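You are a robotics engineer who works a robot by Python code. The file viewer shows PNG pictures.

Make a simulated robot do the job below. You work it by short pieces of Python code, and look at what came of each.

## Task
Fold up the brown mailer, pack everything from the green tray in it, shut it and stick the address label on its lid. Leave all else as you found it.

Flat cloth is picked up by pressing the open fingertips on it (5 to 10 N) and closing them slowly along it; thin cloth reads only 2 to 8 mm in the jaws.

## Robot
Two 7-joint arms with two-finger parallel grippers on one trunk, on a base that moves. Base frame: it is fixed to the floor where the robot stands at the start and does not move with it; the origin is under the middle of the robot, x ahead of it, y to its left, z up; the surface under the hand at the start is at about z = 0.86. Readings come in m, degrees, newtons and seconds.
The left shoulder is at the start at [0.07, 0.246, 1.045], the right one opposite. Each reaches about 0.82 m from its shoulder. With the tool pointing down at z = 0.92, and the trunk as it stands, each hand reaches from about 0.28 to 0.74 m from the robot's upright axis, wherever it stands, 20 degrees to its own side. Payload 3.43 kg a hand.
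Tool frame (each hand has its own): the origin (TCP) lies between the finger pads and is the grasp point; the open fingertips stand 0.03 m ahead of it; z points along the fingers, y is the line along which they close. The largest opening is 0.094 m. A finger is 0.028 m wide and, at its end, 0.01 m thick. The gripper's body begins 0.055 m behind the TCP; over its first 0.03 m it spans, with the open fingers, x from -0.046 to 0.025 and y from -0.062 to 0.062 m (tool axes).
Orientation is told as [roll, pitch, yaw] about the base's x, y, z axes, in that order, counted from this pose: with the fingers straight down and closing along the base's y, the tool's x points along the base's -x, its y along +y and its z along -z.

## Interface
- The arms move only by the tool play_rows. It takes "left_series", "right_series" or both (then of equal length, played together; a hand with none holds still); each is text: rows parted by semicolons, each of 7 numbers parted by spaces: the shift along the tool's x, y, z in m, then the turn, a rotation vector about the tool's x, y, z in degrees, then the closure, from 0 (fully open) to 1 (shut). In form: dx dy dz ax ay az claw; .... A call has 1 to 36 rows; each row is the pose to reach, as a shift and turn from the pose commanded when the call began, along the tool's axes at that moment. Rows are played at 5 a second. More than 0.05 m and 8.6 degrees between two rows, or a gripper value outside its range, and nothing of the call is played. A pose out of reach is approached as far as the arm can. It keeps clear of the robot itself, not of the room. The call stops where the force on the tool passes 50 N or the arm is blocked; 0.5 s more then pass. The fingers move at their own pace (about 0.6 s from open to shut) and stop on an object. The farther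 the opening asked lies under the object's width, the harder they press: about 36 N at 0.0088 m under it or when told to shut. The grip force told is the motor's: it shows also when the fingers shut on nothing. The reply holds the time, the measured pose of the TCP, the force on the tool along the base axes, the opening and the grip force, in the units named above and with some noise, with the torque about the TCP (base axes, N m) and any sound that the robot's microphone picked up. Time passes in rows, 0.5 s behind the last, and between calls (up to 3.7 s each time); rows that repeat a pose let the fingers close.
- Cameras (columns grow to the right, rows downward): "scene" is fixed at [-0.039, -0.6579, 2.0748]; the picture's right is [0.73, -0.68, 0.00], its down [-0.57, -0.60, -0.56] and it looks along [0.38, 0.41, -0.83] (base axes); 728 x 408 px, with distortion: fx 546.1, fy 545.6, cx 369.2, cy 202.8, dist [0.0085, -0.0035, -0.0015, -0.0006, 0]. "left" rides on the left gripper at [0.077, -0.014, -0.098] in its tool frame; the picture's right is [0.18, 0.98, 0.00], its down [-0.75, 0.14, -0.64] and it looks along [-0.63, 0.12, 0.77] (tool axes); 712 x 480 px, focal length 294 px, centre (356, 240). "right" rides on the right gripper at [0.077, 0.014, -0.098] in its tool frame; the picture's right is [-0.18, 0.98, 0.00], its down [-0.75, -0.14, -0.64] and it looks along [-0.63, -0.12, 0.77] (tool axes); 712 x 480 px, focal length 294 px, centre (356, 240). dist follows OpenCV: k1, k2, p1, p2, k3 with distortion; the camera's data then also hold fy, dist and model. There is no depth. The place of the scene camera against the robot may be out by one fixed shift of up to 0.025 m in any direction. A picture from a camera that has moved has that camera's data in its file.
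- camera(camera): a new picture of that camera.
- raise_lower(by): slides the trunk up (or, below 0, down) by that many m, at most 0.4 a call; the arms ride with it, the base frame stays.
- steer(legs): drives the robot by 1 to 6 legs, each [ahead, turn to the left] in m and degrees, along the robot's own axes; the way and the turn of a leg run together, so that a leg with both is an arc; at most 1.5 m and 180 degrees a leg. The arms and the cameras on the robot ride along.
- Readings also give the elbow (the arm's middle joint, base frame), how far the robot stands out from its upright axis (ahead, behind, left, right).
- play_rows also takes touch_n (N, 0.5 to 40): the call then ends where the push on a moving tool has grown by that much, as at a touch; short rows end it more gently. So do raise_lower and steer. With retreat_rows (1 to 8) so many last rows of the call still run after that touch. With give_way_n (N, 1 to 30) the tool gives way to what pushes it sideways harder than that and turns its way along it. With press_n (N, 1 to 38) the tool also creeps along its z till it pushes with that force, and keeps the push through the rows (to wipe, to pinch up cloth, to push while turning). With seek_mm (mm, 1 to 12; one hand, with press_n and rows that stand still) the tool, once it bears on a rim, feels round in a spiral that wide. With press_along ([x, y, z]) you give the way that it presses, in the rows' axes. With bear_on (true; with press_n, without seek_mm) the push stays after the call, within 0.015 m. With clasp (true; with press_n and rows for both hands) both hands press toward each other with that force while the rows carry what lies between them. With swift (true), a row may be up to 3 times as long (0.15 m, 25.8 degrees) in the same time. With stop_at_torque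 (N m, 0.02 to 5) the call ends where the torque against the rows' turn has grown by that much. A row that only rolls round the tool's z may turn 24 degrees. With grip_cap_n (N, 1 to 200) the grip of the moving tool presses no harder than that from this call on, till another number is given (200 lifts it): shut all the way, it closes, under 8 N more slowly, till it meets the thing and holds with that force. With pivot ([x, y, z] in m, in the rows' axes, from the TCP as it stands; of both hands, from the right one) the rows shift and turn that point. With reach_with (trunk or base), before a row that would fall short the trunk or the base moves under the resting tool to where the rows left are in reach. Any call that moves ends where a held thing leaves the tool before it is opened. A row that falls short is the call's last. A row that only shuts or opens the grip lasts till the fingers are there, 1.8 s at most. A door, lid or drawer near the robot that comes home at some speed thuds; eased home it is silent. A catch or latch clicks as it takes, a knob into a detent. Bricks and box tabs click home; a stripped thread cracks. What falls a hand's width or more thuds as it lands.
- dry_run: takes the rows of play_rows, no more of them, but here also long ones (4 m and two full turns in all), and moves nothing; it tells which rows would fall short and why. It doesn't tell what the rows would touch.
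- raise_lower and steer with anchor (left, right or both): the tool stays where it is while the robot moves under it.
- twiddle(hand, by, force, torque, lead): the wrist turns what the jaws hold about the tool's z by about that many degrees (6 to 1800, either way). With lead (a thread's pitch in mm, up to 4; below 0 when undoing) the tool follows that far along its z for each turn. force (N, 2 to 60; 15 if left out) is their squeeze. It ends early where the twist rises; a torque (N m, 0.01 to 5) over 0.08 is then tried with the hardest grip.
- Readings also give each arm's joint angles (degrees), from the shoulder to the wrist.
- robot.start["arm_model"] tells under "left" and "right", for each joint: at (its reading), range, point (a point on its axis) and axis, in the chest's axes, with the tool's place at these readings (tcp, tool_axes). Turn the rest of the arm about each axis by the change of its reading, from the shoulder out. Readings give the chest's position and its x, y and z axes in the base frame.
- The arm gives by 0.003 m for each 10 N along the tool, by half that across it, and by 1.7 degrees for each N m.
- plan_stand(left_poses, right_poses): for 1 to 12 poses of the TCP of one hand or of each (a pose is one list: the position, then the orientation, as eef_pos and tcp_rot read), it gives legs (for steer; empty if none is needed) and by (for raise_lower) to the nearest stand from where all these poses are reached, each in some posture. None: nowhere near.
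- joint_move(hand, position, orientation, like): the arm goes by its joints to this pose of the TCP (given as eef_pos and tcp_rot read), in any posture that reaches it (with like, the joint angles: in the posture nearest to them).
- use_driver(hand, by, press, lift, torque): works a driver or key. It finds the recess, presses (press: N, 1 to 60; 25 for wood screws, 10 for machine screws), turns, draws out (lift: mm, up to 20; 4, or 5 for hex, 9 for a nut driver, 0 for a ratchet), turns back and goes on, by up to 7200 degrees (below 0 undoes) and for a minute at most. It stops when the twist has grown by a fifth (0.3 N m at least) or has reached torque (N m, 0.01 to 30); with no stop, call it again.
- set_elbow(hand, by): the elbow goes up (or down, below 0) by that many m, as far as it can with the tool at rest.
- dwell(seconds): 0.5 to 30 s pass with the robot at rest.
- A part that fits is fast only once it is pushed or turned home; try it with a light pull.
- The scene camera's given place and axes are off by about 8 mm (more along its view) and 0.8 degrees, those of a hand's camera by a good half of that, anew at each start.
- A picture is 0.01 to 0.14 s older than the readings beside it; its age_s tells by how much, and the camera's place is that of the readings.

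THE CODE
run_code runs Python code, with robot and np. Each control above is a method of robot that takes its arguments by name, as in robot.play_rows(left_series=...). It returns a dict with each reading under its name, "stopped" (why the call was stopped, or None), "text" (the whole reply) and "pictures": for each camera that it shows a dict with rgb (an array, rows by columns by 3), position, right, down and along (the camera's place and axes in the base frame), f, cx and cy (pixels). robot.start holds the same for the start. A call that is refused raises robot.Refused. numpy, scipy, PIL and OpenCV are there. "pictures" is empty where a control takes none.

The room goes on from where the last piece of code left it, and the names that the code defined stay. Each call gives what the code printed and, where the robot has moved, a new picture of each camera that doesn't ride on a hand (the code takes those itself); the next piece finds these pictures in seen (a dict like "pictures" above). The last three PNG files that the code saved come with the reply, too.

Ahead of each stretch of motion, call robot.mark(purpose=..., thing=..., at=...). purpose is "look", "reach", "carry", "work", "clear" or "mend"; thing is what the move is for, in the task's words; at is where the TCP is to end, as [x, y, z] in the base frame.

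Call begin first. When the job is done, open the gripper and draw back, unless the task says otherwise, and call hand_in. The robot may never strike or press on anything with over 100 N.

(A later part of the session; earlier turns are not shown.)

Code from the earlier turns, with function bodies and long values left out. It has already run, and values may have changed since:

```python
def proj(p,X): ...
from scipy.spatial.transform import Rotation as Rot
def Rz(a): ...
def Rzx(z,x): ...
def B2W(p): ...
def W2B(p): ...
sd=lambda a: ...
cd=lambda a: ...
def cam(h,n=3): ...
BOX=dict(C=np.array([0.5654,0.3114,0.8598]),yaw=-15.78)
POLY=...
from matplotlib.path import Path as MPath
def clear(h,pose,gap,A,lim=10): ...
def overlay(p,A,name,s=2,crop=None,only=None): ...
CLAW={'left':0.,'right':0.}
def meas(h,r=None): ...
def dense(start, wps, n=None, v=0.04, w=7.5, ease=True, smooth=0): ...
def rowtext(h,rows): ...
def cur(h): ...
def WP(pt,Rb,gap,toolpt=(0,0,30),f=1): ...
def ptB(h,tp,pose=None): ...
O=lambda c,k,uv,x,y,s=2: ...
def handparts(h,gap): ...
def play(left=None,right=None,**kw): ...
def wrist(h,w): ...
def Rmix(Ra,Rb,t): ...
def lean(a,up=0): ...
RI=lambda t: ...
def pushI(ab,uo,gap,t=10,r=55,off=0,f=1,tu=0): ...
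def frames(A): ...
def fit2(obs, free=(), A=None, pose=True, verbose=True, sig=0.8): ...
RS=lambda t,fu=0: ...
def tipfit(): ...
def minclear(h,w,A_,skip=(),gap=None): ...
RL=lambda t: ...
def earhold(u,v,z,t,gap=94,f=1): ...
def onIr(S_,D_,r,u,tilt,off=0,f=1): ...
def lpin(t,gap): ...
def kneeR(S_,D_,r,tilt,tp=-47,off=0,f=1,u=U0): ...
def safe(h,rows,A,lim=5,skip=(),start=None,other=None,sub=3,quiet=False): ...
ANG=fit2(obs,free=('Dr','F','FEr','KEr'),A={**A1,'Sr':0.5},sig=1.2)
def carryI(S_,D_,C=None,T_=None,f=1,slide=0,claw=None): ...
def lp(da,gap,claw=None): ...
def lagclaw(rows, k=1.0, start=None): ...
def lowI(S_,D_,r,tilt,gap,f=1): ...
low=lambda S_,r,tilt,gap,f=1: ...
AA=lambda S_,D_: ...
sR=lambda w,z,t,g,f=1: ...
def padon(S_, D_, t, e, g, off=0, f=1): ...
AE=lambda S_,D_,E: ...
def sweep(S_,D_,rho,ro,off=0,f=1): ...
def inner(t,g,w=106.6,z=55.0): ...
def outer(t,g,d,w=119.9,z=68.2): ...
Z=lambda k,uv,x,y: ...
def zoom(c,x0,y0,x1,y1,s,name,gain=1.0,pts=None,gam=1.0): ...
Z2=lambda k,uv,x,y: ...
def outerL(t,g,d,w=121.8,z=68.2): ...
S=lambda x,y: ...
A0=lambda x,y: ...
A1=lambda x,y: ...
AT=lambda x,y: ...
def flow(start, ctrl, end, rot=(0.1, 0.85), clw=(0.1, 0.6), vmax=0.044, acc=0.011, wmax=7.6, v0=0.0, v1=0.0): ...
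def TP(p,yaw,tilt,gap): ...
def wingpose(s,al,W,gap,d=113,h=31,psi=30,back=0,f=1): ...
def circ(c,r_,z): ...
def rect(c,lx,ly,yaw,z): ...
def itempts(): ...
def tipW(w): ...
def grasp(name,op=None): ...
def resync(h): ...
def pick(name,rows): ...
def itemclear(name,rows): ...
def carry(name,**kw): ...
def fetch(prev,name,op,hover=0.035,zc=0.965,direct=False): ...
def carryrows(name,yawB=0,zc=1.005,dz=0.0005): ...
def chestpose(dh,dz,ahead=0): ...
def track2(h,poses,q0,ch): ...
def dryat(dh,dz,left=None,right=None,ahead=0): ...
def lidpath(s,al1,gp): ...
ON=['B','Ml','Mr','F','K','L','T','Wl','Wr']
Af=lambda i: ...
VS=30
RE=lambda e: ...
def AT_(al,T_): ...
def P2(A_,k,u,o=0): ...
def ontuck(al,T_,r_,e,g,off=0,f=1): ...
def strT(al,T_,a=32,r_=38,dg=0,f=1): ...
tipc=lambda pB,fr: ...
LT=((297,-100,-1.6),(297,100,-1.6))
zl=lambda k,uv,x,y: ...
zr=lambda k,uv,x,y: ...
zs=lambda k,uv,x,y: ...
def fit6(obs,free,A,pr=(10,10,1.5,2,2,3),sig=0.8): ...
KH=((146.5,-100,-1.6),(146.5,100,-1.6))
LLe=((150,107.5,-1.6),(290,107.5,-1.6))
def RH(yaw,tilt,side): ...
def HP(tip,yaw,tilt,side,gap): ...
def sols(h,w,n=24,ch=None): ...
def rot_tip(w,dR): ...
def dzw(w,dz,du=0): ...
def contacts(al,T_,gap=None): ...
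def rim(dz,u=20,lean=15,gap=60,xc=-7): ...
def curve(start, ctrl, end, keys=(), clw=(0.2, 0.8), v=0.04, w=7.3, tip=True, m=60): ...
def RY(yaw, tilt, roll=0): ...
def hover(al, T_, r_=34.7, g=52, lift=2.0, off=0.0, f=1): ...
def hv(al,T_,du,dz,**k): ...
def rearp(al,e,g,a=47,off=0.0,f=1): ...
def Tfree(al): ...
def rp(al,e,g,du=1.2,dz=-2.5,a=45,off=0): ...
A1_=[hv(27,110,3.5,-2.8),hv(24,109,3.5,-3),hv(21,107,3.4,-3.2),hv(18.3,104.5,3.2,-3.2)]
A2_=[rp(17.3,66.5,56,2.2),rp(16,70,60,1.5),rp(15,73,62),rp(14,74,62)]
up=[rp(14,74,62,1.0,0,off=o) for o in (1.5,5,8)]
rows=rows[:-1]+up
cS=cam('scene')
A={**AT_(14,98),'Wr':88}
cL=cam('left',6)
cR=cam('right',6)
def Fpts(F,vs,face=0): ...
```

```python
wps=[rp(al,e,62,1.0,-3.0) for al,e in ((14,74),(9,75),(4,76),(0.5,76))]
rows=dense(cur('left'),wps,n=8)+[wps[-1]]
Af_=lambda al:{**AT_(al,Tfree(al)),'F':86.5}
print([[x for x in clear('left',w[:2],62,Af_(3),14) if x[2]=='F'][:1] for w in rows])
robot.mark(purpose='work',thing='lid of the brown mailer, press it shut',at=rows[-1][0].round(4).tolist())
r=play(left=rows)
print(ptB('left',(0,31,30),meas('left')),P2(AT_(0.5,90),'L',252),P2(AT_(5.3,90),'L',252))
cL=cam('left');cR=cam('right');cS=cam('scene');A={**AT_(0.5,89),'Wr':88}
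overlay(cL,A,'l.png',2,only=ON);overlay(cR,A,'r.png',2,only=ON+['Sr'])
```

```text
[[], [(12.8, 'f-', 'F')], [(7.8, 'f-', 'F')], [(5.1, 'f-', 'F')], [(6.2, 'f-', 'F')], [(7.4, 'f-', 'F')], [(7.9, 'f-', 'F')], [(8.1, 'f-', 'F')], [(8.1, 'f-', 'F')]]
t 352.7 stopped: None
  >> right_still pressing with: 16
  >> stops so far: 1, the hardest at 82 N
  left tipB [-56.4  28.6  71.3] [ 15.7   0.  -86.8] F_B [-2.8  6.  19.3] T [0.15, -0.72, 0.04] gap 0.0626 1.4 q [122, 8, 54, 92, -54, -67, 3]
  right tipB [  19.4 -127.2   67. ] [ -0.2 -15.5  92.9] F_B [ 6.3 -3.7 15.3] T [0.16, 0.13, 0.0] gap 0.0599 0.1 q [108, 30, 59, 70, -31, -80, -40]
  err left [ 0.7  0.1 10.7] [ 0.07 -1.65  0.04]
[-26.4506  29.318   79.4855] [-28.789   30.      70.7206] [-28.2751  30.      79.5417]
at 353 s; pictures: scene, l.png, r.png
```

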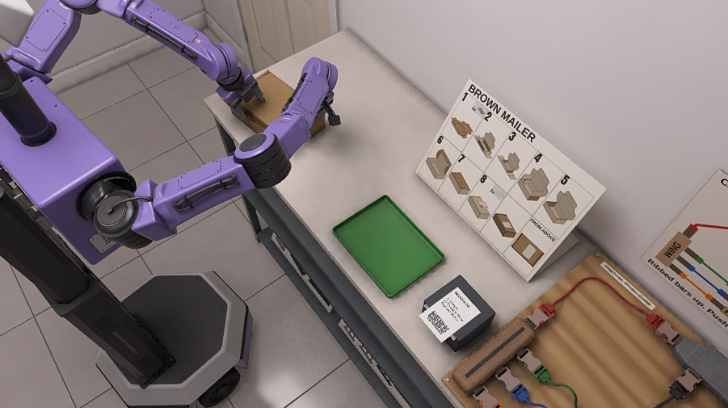

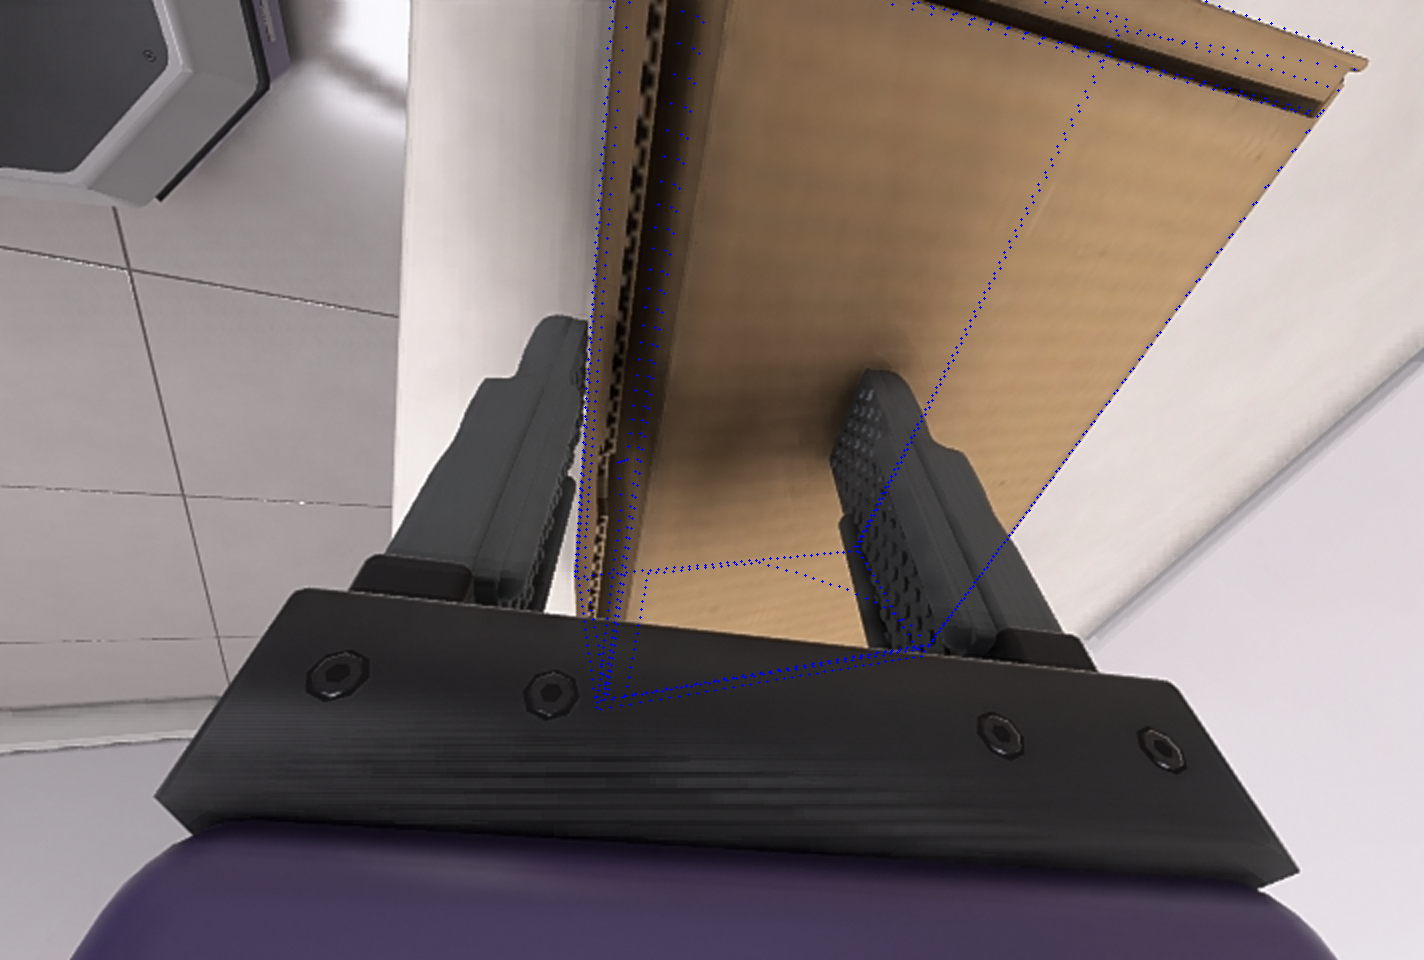

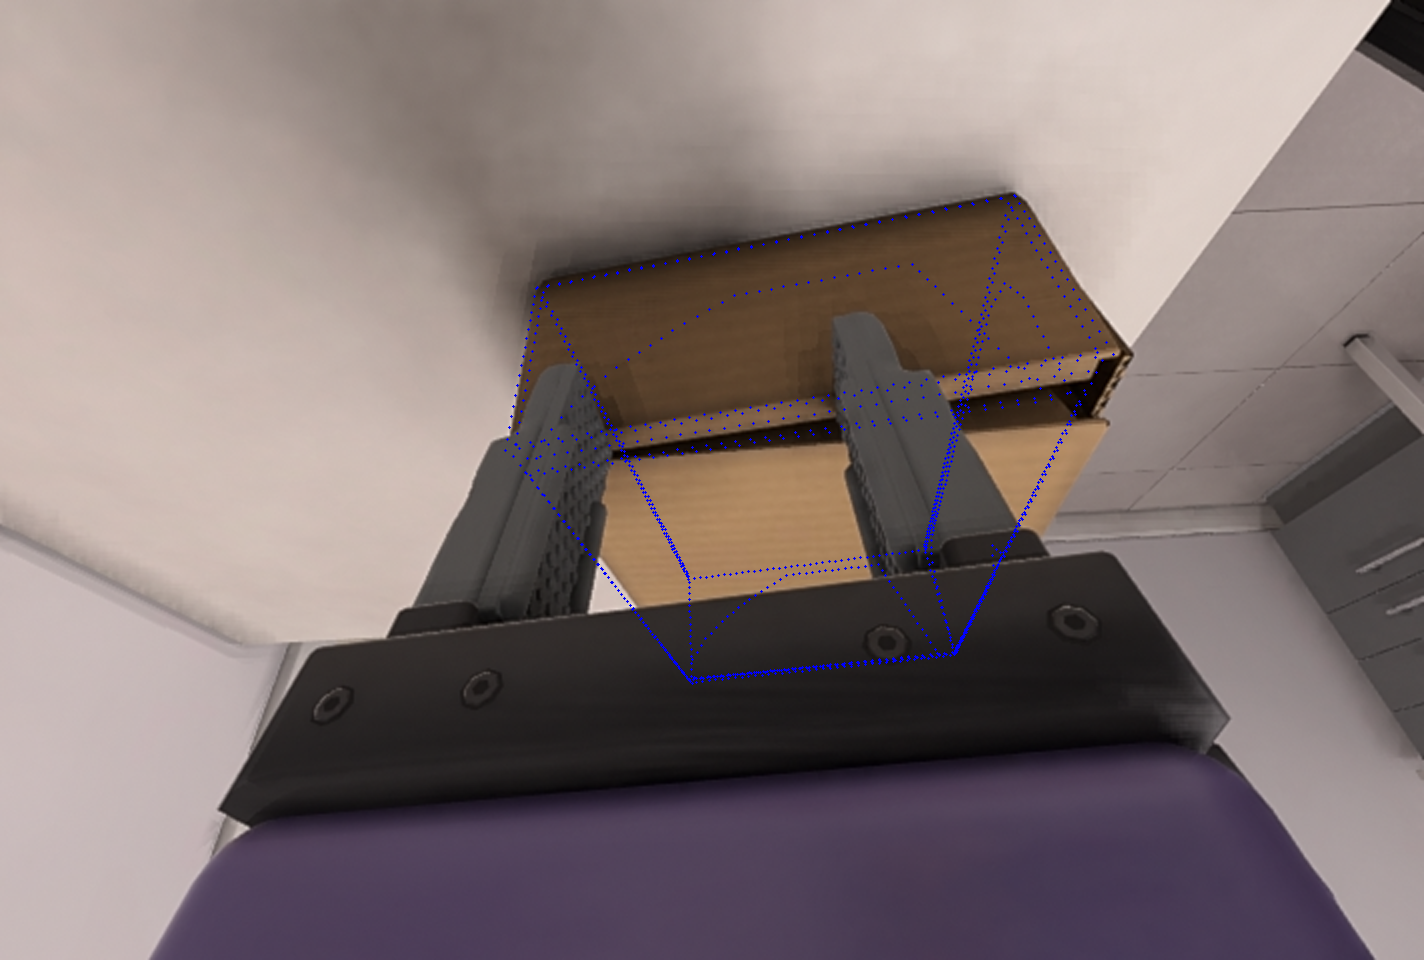

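```python
w=dzw(cur('left'),-6.0,0.5);w=(w[0]+Rz(BOX['yaw'])@np.array([0,0.0025,0]),w[1],w[2])
robot.mark(purpose='work',thing='lid of the brown mailer, press it shut',at=w[0].round(4).tolist())
r=play(left=dense(cur('left'),[w],n=3)+[w])
print(ptB('left',(0,31,30),meas('left')))
cR=cam('right');overlay(cR,A,'r.png',2,only=ON+['Sr'])
```

```text
t 353.8 stopped: None
  >> right_still pressing with: 16
  >> stops so far: 1, the hardest at 82 N
  left tipB [-56.7  27.8  70. ] [ 16.8  -0.1 -86.8] F_B [-5.5 -0.4 31.6] T [0.14, -1.11, 0.12] gap 0.0628 2.3 q [122, 8, 53, 93, -56, -66, 4]
  right tipB [  20.8 -127.8   67.7] [ -0.4 -15.6  92.7] F_B [ 8.7 -1.  16.4] T [0.24, 0.15, -0.11] gap 0.0587 0.0 q [108, 30, 59, 70, -31, -80, -39]
  err left [-0.5 -3.1 14.7] [-0.02 -2.73  0.04]
[-26.7708  28.5919  78.2633]
at 354 s; pictures: scene, r.png
```

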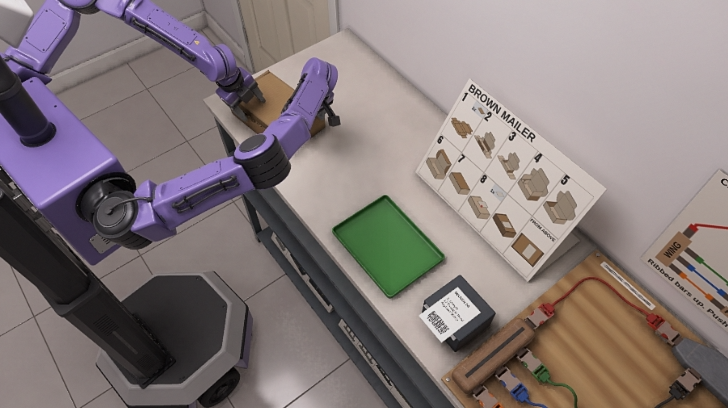

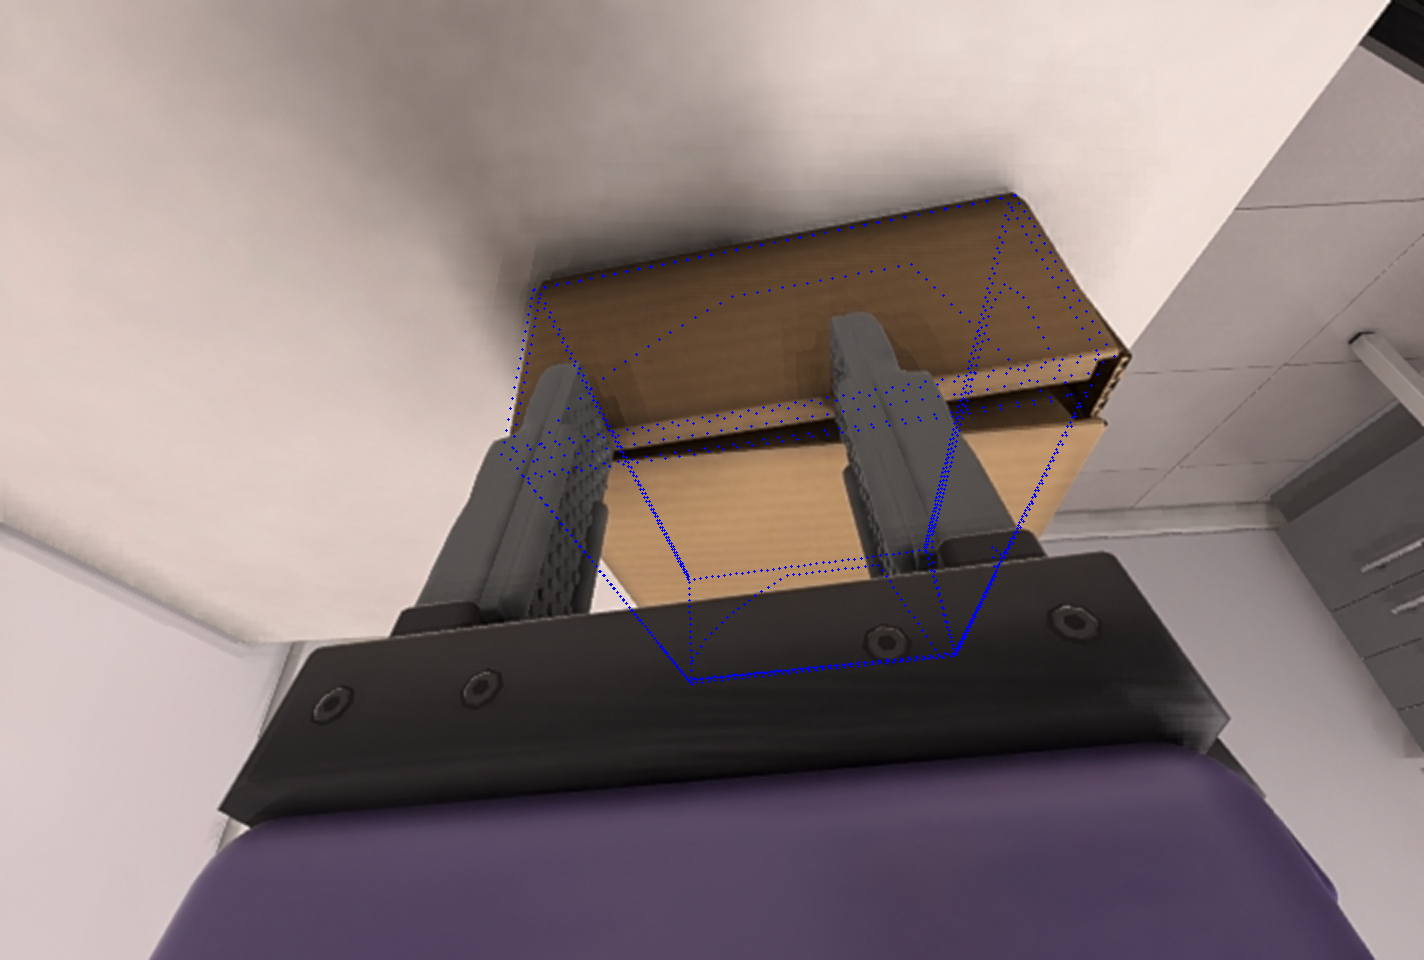

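```python
from matplotlib.path import Path as MPath
def clasp_pose(s,uc,zc,e,lam,gap,out=0.0):
    z=np.array([cd(e)*cd(lam),-s*sd(lam),-sd(e)*cd(lam)]);x=np.array([cd(e)*sd(lam),s*cd(lam),-sd(e)*sd(lam)])
    return WP((uc,s*(121.3+out),zc),Rzx(z,x),gap,(-14,0,27))
def visible(h,w,gap,A,pts):
    cy=-14 if h=='left' else 14;pb=W2B(w[0]);Rb=Rz(BOX['yaw']).T@w[1];c=pb+Rb@np.array([77,cy,-98.]);T=frames(A);ok=np.ones(len(pts),bool)
    for k,poly in POLY.items():
        if k=='B':continue
        Ti=np.linalg.inv(T[k]);c_=(Ti@np.r_[c,1])[:3];q=(np.c_[pts,np.ones(len(pts))]@Ti.T)[:,:3]
        for zf in (0,-2.8):
            t=(zf-c_[2])/(q[:,2]-c_[2]+1e-9);X=c_+t[:,None]*(q-c_);ok&=~((t>0)&(t<1)&MPath(poly).contains_points(X[:,:2]))
    q=(pts-pb)@Rb;c_=np.array([77,cy,-98.])
    for n,(lo,hi) in handparts(h,gap).items():
        if n in('cam','cam2','wrist'):continue
        d=q-c_+1e-9;t0=(np.array(lo)-c_)/d;t1=(np.array(hi)-c_)/d;ok&=~(np.minimum(t0,t1).max(1)<np.minimum(np.maximum(t0,t1).min(1),1))
    return ok,c
try: MPath
except: pass
U,V=np.meshgrid(np.arange(-73,-30,2.),np.arange(40,88,6.));ptsW=np.c_[U.ravel(),V.ravel(),np.full(U.size,19.)]
A14={**AT_(14,99),'Wr':88,'F':87};res_=[]
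for lam in (10,15,20,25):
  for e in (70,76,82,88):
    for gap in (44,52):
      for uf in (-70,-66,-62):
        for zc in (44,50,55):
          uc=uf+(gap/2+5)*sd(e)
          if zc+(gap/2+5)*cd(e)>63: continue
          w=clasp_pose(-1,uc,zc,e,lam,gap);ok,c=visible('right',w,gap,A14,ptsW)
          if ok.any(): res_.append((int(ok[ptsW[:,0]<-56].sum()),int(ok.sum()),lam,e,gap,round(uc),zc,ptsW[ok,0].min(),ptsW[ok,0].max(),ptsW[ok,1].min(),c.round().tolist()))
for x in sorted(res_,reverse=True)[:14]: print(x)
```

```text
Traceback (most recent call last):
  File "code214", line 1, in <module>
    from matplotlib.path import Path as MPath
ModuleNotFoundError: No module named 'matplotlib'
at 354 s; pictures: none, as the robot has not moved
```

```python
def inpoly(poly,X):
    P_=np.array(poly,float);ins=np.zeros(len(X),bool)
    for a,b in zip(P_,np.roll(P_,-1,0)):
        ins^=((a[1]>X[:,1])!=(b[1]>X[:,1]))&(X[:,0]<(b[0]-a[0])*(X[:,1]-a[1])/(b[1]-a[1]+1e-12)+a[0])
    return ins
def clasp_pose(s,uc,zc,e,lam,gap,out=0.0):
    z=np.array([cd(e)*cd(lam),-s*sd(lam),-sd(e)*cd(lam)]);x=np.array([cd(e)*sd(lam),s*cd(lam),-sd(e)*sd(lam)])
    return WP((uc,s*(121.3+out),zc),Rzx(z,x),gap,(-14,0,27))
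def visible(h,w,gap,A,pts):
    cy=-14 if h=='left' else 14;pb=W2B(w[0]);Rb=Rz(BOX['yaw']).T@w[1];c=pb+Rb@np.array([77,cy,-98.]);T=frames(A);ok=np.ones(len(pts),bool)
    for k,poly in POLY.items():
        if k=='B':continue
        Ti=np.linalg.inv(T[k]);c_=(Ti@np.r_[c,1])[:3];q=(np.c_[pts,np.ones(len(pts))]@Ti.T)[:,:3]
        for zf in (0,-2.8):
            t=(zf-c_[2])/(q[:,2]-c_[2]+1e-9);X=c_+t[:,None]*(q-c_);ok&=~((t>0)&(t<1)&inpoly(poly,X[:,:2]))
    q=(pts-pb)@Rb;c_=np.array([77,cy,-98.])
    for n,(lo,hi) in handparts(h,gap).items():
        if n in('cam','cam2','wrist'):continue
        d=q-c_+1e-9;t0=(np.array(lo)-c_)/d;t1=(np.array(hi)-c_)/d;ok&=~(np.minimum(t0,t1).max(1)<np.minimum(np.maximum(t0,t1).min(1),1))
    return ok,c
U,V=np.meshgrid(np.arange(-73,-30,2.),np.arange(40,88,6.));ptsW=np.c_[U.ravel(),V.ravel(),np.full(U.size,19.)]
A14={**AT_(14,99),'Wr':88,'F':87};res_=[]
for lam in (10,15,20,25):
  for e in (70,76,82,88):
    for gap in (44,52,60):
      for uf in (-70,-66,-62):
        for zc in (44,50,55):
          uc=uf+(gap/2+5)*sd(e)
          if zc+(gap/2+5)*cd(e)>63: continue
          w=clasp_pose(-1,uc,zc,e,lam,gap);ok,c=visible('right',w,gap,A14,ptsW)
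          if ok.any(): res_.append((int(ok[ptsW[:,0]<-56].sum()),int(ok.sum()),lam,e,gap,round(uc),zc,int(ptsW[ok,0].min()),int(ptsW[ok,0].max()),int(ptsW[ok,1].min()),c.round().tolist()))
for x in sorted(res_,reverse=True)[:16]: print(x)
```

```text
(72, 104, 25, 76, 60, -36, 50, -73, -49, 40, [-68.0, -257.0, 119.0])
(72, 88, 25, 76, 60, -32, 50, -73, -53, 40, [-64.0, -257.0, 119.0])
(72, 86, 25, 82, 52, -39, 50, -73, -53, 40, [-64.0, -257.0, 122.0])
(71, 79, 25, 82, 52, -39, 55, -73, -55, 40, [-64.0, -257.0, 127.0])
(69, 77, 20, 82, 52, -39, 55, -73, -55, 40, [-65.0, -250.0, 139.0])
(64, 64, 25, 82, 60, -35, 55, -73, -59, 40, [-60.0, -257.0, 127.0])
(64, 64, 25, 82, 60, -35, 50, -73, -59, 40, [-60.0, -257.0, 122.0])
(63, 113, 25, 76, 52, -40, 50, -71, -43, 40, [-72.0, -257.0, 119.0])
(63, 63, 25, 76, 60, -28, 50, -73, -57, 40, [-60.0, -257.0, 119.0])
(59, 106, 25, 76, 52, -40, 55, -71, -45, 40, [-72.0, -257.0, 124.0])
(59, 59, 20, 82, 60, -35, 55, -73, -59, 40, [-61.0, -250.0, 139.0])
(57, 89, 25, 76, 52, -36, 50, -71, -49, 40, [-68.0, -257.0, 119.0])
(56, 56, 25, 82, 52, -35, 50, -73, -59, 40, [-60.0, -257.0, 122.0])
(55, 55, 25, 88, 44, -43, 50, -73, -59, 40, [-60.0, -257.0, 124.0])
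(54, 66, 25, 82, 52, -39, 44, -73, -53, 52, [-64.0, -257.0, 116.0])
(53, 53, 25, 88, 44, -43, 44, -73, -57, 46, [-60.0, -257.0, 118.0])
at 354 s; pictures: none, as the robot has not moved
```

```python
def ft(u,z,e,v=VS,g=62,f=1): return WP((u,v,z),RE(e),g,(0,-g/2,30),f)
face=lambda al:P2(AT_(al,Tfree(al)+1),'T',297+3.5,1.3)
print(face(4.5),face(9),face(14),ptB('left',(0,-31,30)),ptB('left',(0,-31,30),meas('left')))
f0,f1,f2=face(4.5),face(9),face(14.3)
wps=[ft(-88,66,75),ft(-87,76,68),ft(f0[0]-5,f0[2]-1.2,65,f=0.6),ft(f0[0]+4.5,f0[2]-1.6,65,f=0.13),ft(f1[0]+4.5,f1[2]-0.5,65,f=0.2),ft(f2[0]+4.5,f2[2]-0.3,65,f=0.2),ft(f2[0]-8,f2[2]-0.3,65,f=0.3)]
wps=[(w[0],w[1],CLAW['left'],w[3]) for w in wps];wps[0]=wps[0][:3]+(0.35,);wps[1]=wps[1][:3]+(0.35,);wps[2]=wps[2][:3]+(0.25,)
rows=dense(cur('left'),wps)
A5={**AT_(4.5,93.5),'F':86.7}
for w in rows: print(ptB('left',(0,-31,30),w).round(1),[x for x in clear('left',w[:2],62,A5,9) if x[2] in 'FL'][:2])
play(left=rows,dry=True)
```

```text
[-75.4968  30.      77.3453] [-74.168   30.      89.1188] [-71.6976  30.     102.0848] [-87.4473  31.7     46.7215] [-86.1467  28.5076  60.417 ]
[-87.5  31.4  50.1] [(-3.3, 'f+', 'L'), (8.0, 'f-', 'F')]
[-87.8  30.5  60.3] [(-0.9, 'f+', 'L'), (7.7, 'f-', 'F')]
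[-87.8  30.   68.1] [(7.2, 'f-', 'F'), (8.7, 'f+', 'L')]
[-87.4  30.   71.8] [(8.0, 'f-', 'F')]
[-87.   30.   75.6] []
[-83.4  30.   76.1] [(8.8, 'f-', 'F')]
[-79.   30.   76.1] [(6.9, 'f-', 'F'), (7.1, 'f-', 'L')]
[-73.8  30.   75.9] [(2.5, 'f-', 'L'), (4.5, 'f-', 'F')]
[-70.6  30.   79.3] [(-1.8, 'f-', 'L'), (7.5, 'f-', 'F')]
[-69.8  30.   87.3] [(4.4, 'f-', 'L')]
[-68.4  30.   95.1] []
[-67.6  30.  102.6] []
[-76.5  30.  102.6] []
[-79.5  30.  102.6] []
dry 14 rows: every row is in reach
at 354 s; pictures: scene
```

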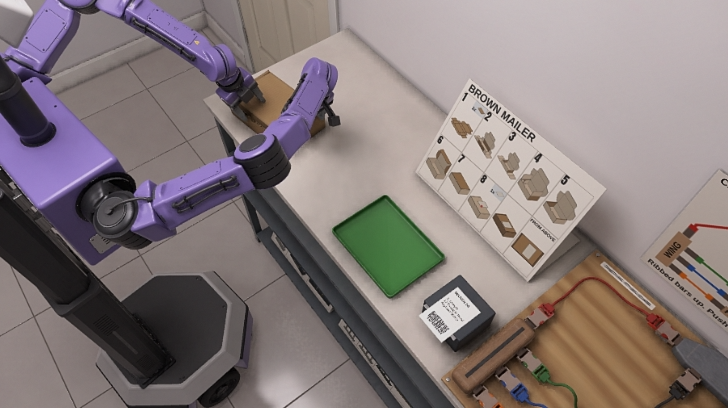

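```python
seqp=[(-74.5,75.5),(-71,75.2),(-70.8,75.4),(-70.6,79),(-70,85.5),(-68.9,92.5),(-67.9,98.5),(-67.3,102),(-72,102.5),(-79.5,102.5)]
rows=rows[:7]+[(ft(u,z,65)[0],ft(u,z,65)[1],CLAW['left']) for u,z in seqp]
robot.mark(purpose='mend',thing='lid of the brown mailer, ease it off the packet',at=rows[-1][0].round(4).tolist())
r=play(left=rows)
cL=cam('left');cR=cam('right');cS=cam('scene');A=A14
overlay(cL,A,'l.png',2,only=ON);overlay(cR,A,'r.png',2,only=ON+['Sr'])
```

```text
t 357.6 stopped: None
  >> right_still pressing with: 16
  >> stops so far: 1, the hardest at 82 N
  left tipB [-51.3  31.2 117. ] [ 25.2   0.  -86.7] F_B [-0.5  0.1 -0.3] T [0.04, 0.04, -0.02] gap 0.0622 0.0 q [130, 9, 53, 99, -61, -64, 10]
  right tipB [  20.7 -127.6   67.6] [  0.1 -15.7  92.6] F_B [-2.7 -1.8 16.5] T [0.25, 0.2, -0.17] gap 0.0587 0.1 q [108, 30, 59, 71, -31, -80, -39]
  err left [0.1 1.3 1.4] [-0.   -0.19  0.08]
at 358 s; pictures: scene, l.png, r.png
```

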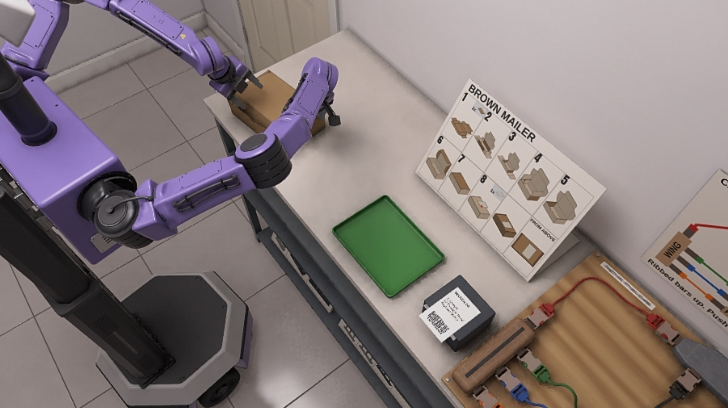

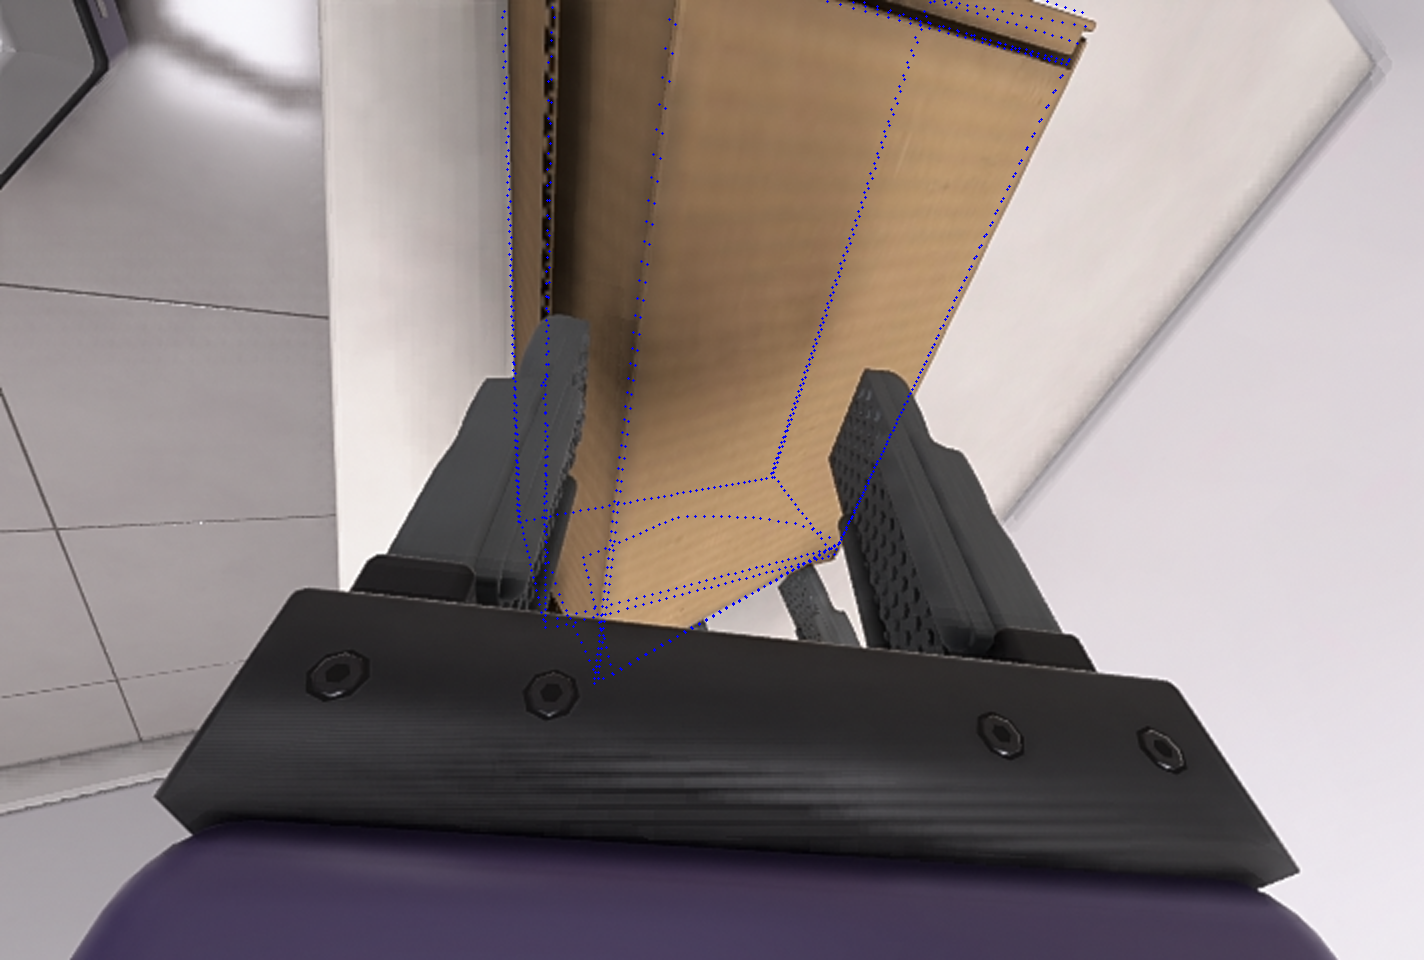

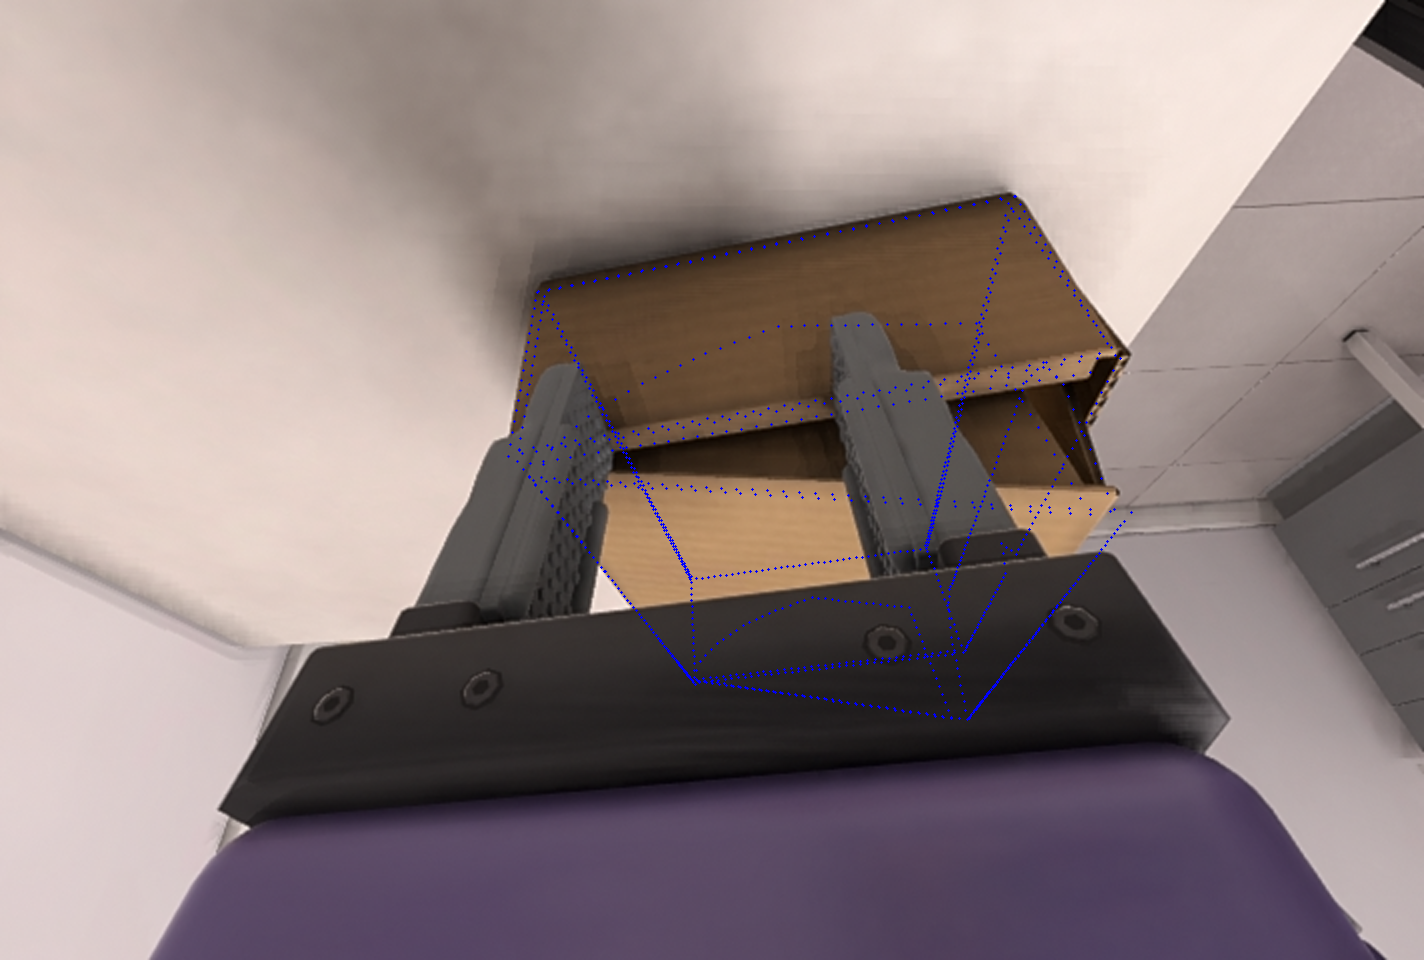

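```python
obs=[O(cL,'K',KH,1072,66),O(cL,'K',KH,915,392),O(cL,'L',LLe,870,4),O(cL,'L',LLe,1068,67),O(cL,'L',LT,680,20),O(cL,'L',LT,616,480),
 O(cR,'Sr',(-77.5,-118.8,-1.6),1012,194),O(cR,'Sr',(77.5,-118.8,-1.6),541,283),O(cR,'Sr',(-77.5,-187.8,-1.6),1113,347),O(cR,'L',(297,-107.5,-1.6),1115,490),O(cR,'L',((150,-107.5,-1.6),(290,-107.5,-1.6)),700,478),O(cL,'Sl',(77.5,187.8,-1.6),1093,20)]
A=fit2(obs,('L',),A14,sig=1.0);AL=round(90-A['L'],1);A12={**AT_(AL,97.5),'Wr':88,'F':87}
pR=clasp_pose(-1,-34,50,76,25,59,out=3.5);pL=clasp_pose(1,-34,50,76,25,62,out=3.5)
pR=(pR[0],pR[1],CLAW['right']);pL=(pL[0],pL[1],CLAW['left'])
ok,c=visible('right',clasp_pose(-1,-34,50,76,25,59),59,A12,ptsW);print(ok.sum(),ptsW[ok,0].min(),ptsW[ok,0].max(),c)
rR=curve(cur('right'),[B2W((20,-128,82)),B2W((10,-150,82)),B2W((-25,-150,60))],pR,[(0.15,cur('right')[1])],v=0.014)
rL=curve(cur('left'),[B2W((-50,90,125)),B2W((-42,165,125)),B2W((-34,155,65))],pL,[(0.15,cur('left')[1])],v=0.03)
safe('right',rR[1:],A12,lim=9,start=rR[1]);safe('left',rL,A12,lim=12);print(len(rR),len(rL))
def tilted(w,th,du=0.5,hov=2.0):
    # rigid turn about the rear bottom edge, which hovers and draws forward a little
    piv=np.array([80.5,0,-1.5]);Rv=Rot.from_rotvec([0,np.radians(th),0]).as_matrix();pb=W2B(w[0]);RB=Rz(BOX['yaw'])
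    sh=np.array([-du*115*(1-cd(th))-du*50*sd(th),0,hov*min(1,th/10)])
    return (B2W(piv+Rv@(pb-piv)+sh),RB@Rv@RB.T@w[1],w[2])
for du in (0.3,0.6):
  print([wrist(h,tilted(w,45,du))[1] for h,w in (('left',pL),('right',pR))],robot.dry_run(left_series=rowtext('left',[rL[len(rL)//2],pL]+[tilted(pL,t,du) for t in (15,30,40,47)]),right_series=rowtext('right',[rR[len(rR)//2],pR]+[tilted(pR,t,du) for t in (15,30,40,47)]))['text'])
```

```text
d [ 2.4  1.1 -1. ] box {'C': array([0.5233, 0.3086, 0.8612]), 'yaw': 2.1245769919628685} {'L': 78.0} res [0.9 0.7 0.2 0.1 0.9 0.3 0.3 1.1 2.1 1.7 0.7 0.6]
88 -73.0 -53.0 [ -65.6872 -256.6013  119.2205]
8 rows [((4.7, np.float64(8.0), 60), ('f-', 'Sr')), ((4.8, np.float64(8.0), 60), ('f+', 'Sr')), ((7.5, np.float64(8.0), 60), ('f+', 'FEr')), ((8.3, np.float64(8.0), 60), ('f-', 'FEr'))]
9 rows [((4.7, np.float64(9.0), 62), ('f+', 'Sl')), ((4.7, np.float64(9.0), 62), ('f-', 'Sl')), ((7.5, np.float64(9.0), 62), ('f-', 'FEl')), ((8.8, np.float64(9.0), 62), ('f+', 'FEl')), ((9.0, np.float64(9.0), 62), ('f+', 'Ml')), ((9.4, np.float64(9.0), 62), ('f-', 'F')), ((9.8, np.float64(9.0), 62), ('f+', 'KEl')), ((10.8, np.float64(3.3), 62), ('f-', 'L'))]
9 9
[0.64, 0.64] left hand would fall short: row 6 (row 6: the arm is stretched; short by 0.009 m and 5.0 degrees; no clear posture reaches the last pose from here; it does with the base 0.1 m ahead and 0.0 to the left; it does with the tool turned by [8.0, -27.0, 11.0] degrees about the base axes; with reach_with the robot looks for a place from which the rows are in reach)
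right hand would fall short: row 6 (row 6: the arm is stretched; short by 0.008 m and 4.0 degrees; no clear posture reaches the last pose from here; it does with the base 0.1 m ahead and 0.0 to the left; it does with the tool turned by [-6.0, -28.0, -10.0] degrees about the base axes; with reach_with the robot looks for a place from which the rows are in reach)
[0.62, 0.62] every row is in reach
at 358 s; pictures: scene
```

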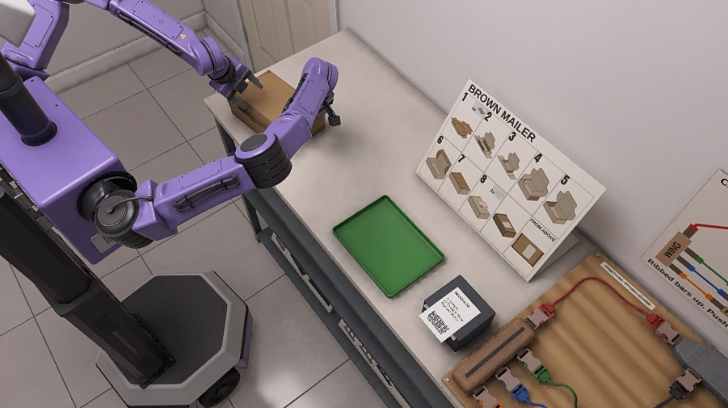

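```python
robot.mark(purpose='mend',thing='brown mailer, take it between both hands',at=pR[0].round(4).tolist())
rR=curve(cur('right'),[B2W((19,-128,84)),B2W((10,-152,84)),B2W((-25,-152,60))],pR,[(0.15,cur('right')[1])],v=0.012)
rL=curve(cur('left'),[B2W((-54,90,128)),B2W((-42,168,128)),B2W((-34,158,65))],pL,[(0.15,cur('left')[1])],v=0.024)
print(len(rR),len(rL))
r=play(left=rL,right=rR)
cL=cam('left');cR=cam('right',6);cS=cam('scene')
overlay(cL,A12,'l.png',2,only=ON+['Sl']);overlay(cR,A12,'r.png',2,only=ON+['Sr'])
pp=[B2W((u,v,19)) for u in (-74,-64,-54) for v in (39,88)];q=proj(cR,np.array(pp));print(q.round())
x0,y0=(q.mean(0)-[40,35]).astype(int);zoom(cR,x0,y0,x0+80,y0+70,12,'z.png',gain=2.0,pts=pp)
```

```text
11 11
t 361.2 stopped: None
  >> stops so far: 1, the hardest at 82 N
  left tipB [-31.1 133.6  41. ] [ 15.5 -24.2 -94.4] F_B [-0.9  0.   0. ] T [0.01, 0.0, -0.01] gap 0.0622 0.0 q [111, 43, 56, 100, -56, -48, -35]
  right tipB [ -32.6 -136.8   39.7] [-14.9 -23.7  98.5] F_B [-0.5  0.3  0.1] T [-0.03, 0.01, -0.02] gap 0.0596 0.1 q [112, 50, 55, 101, -53, -52, -43]
  err left [ 0.7 -2.3 -0.1] [-0.04 -0.1  -0.03]
  err right [-1.1  0.5 -2.5] [-0.55  0.39  0.14]
[[424. 274.]
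 [422. 287.]
 [415. 273.]
 [414. 286.]
 [405. 272.]
 [405. 285.]]
at 361 s; pictures: scene, l.png, r.png, z.png
```

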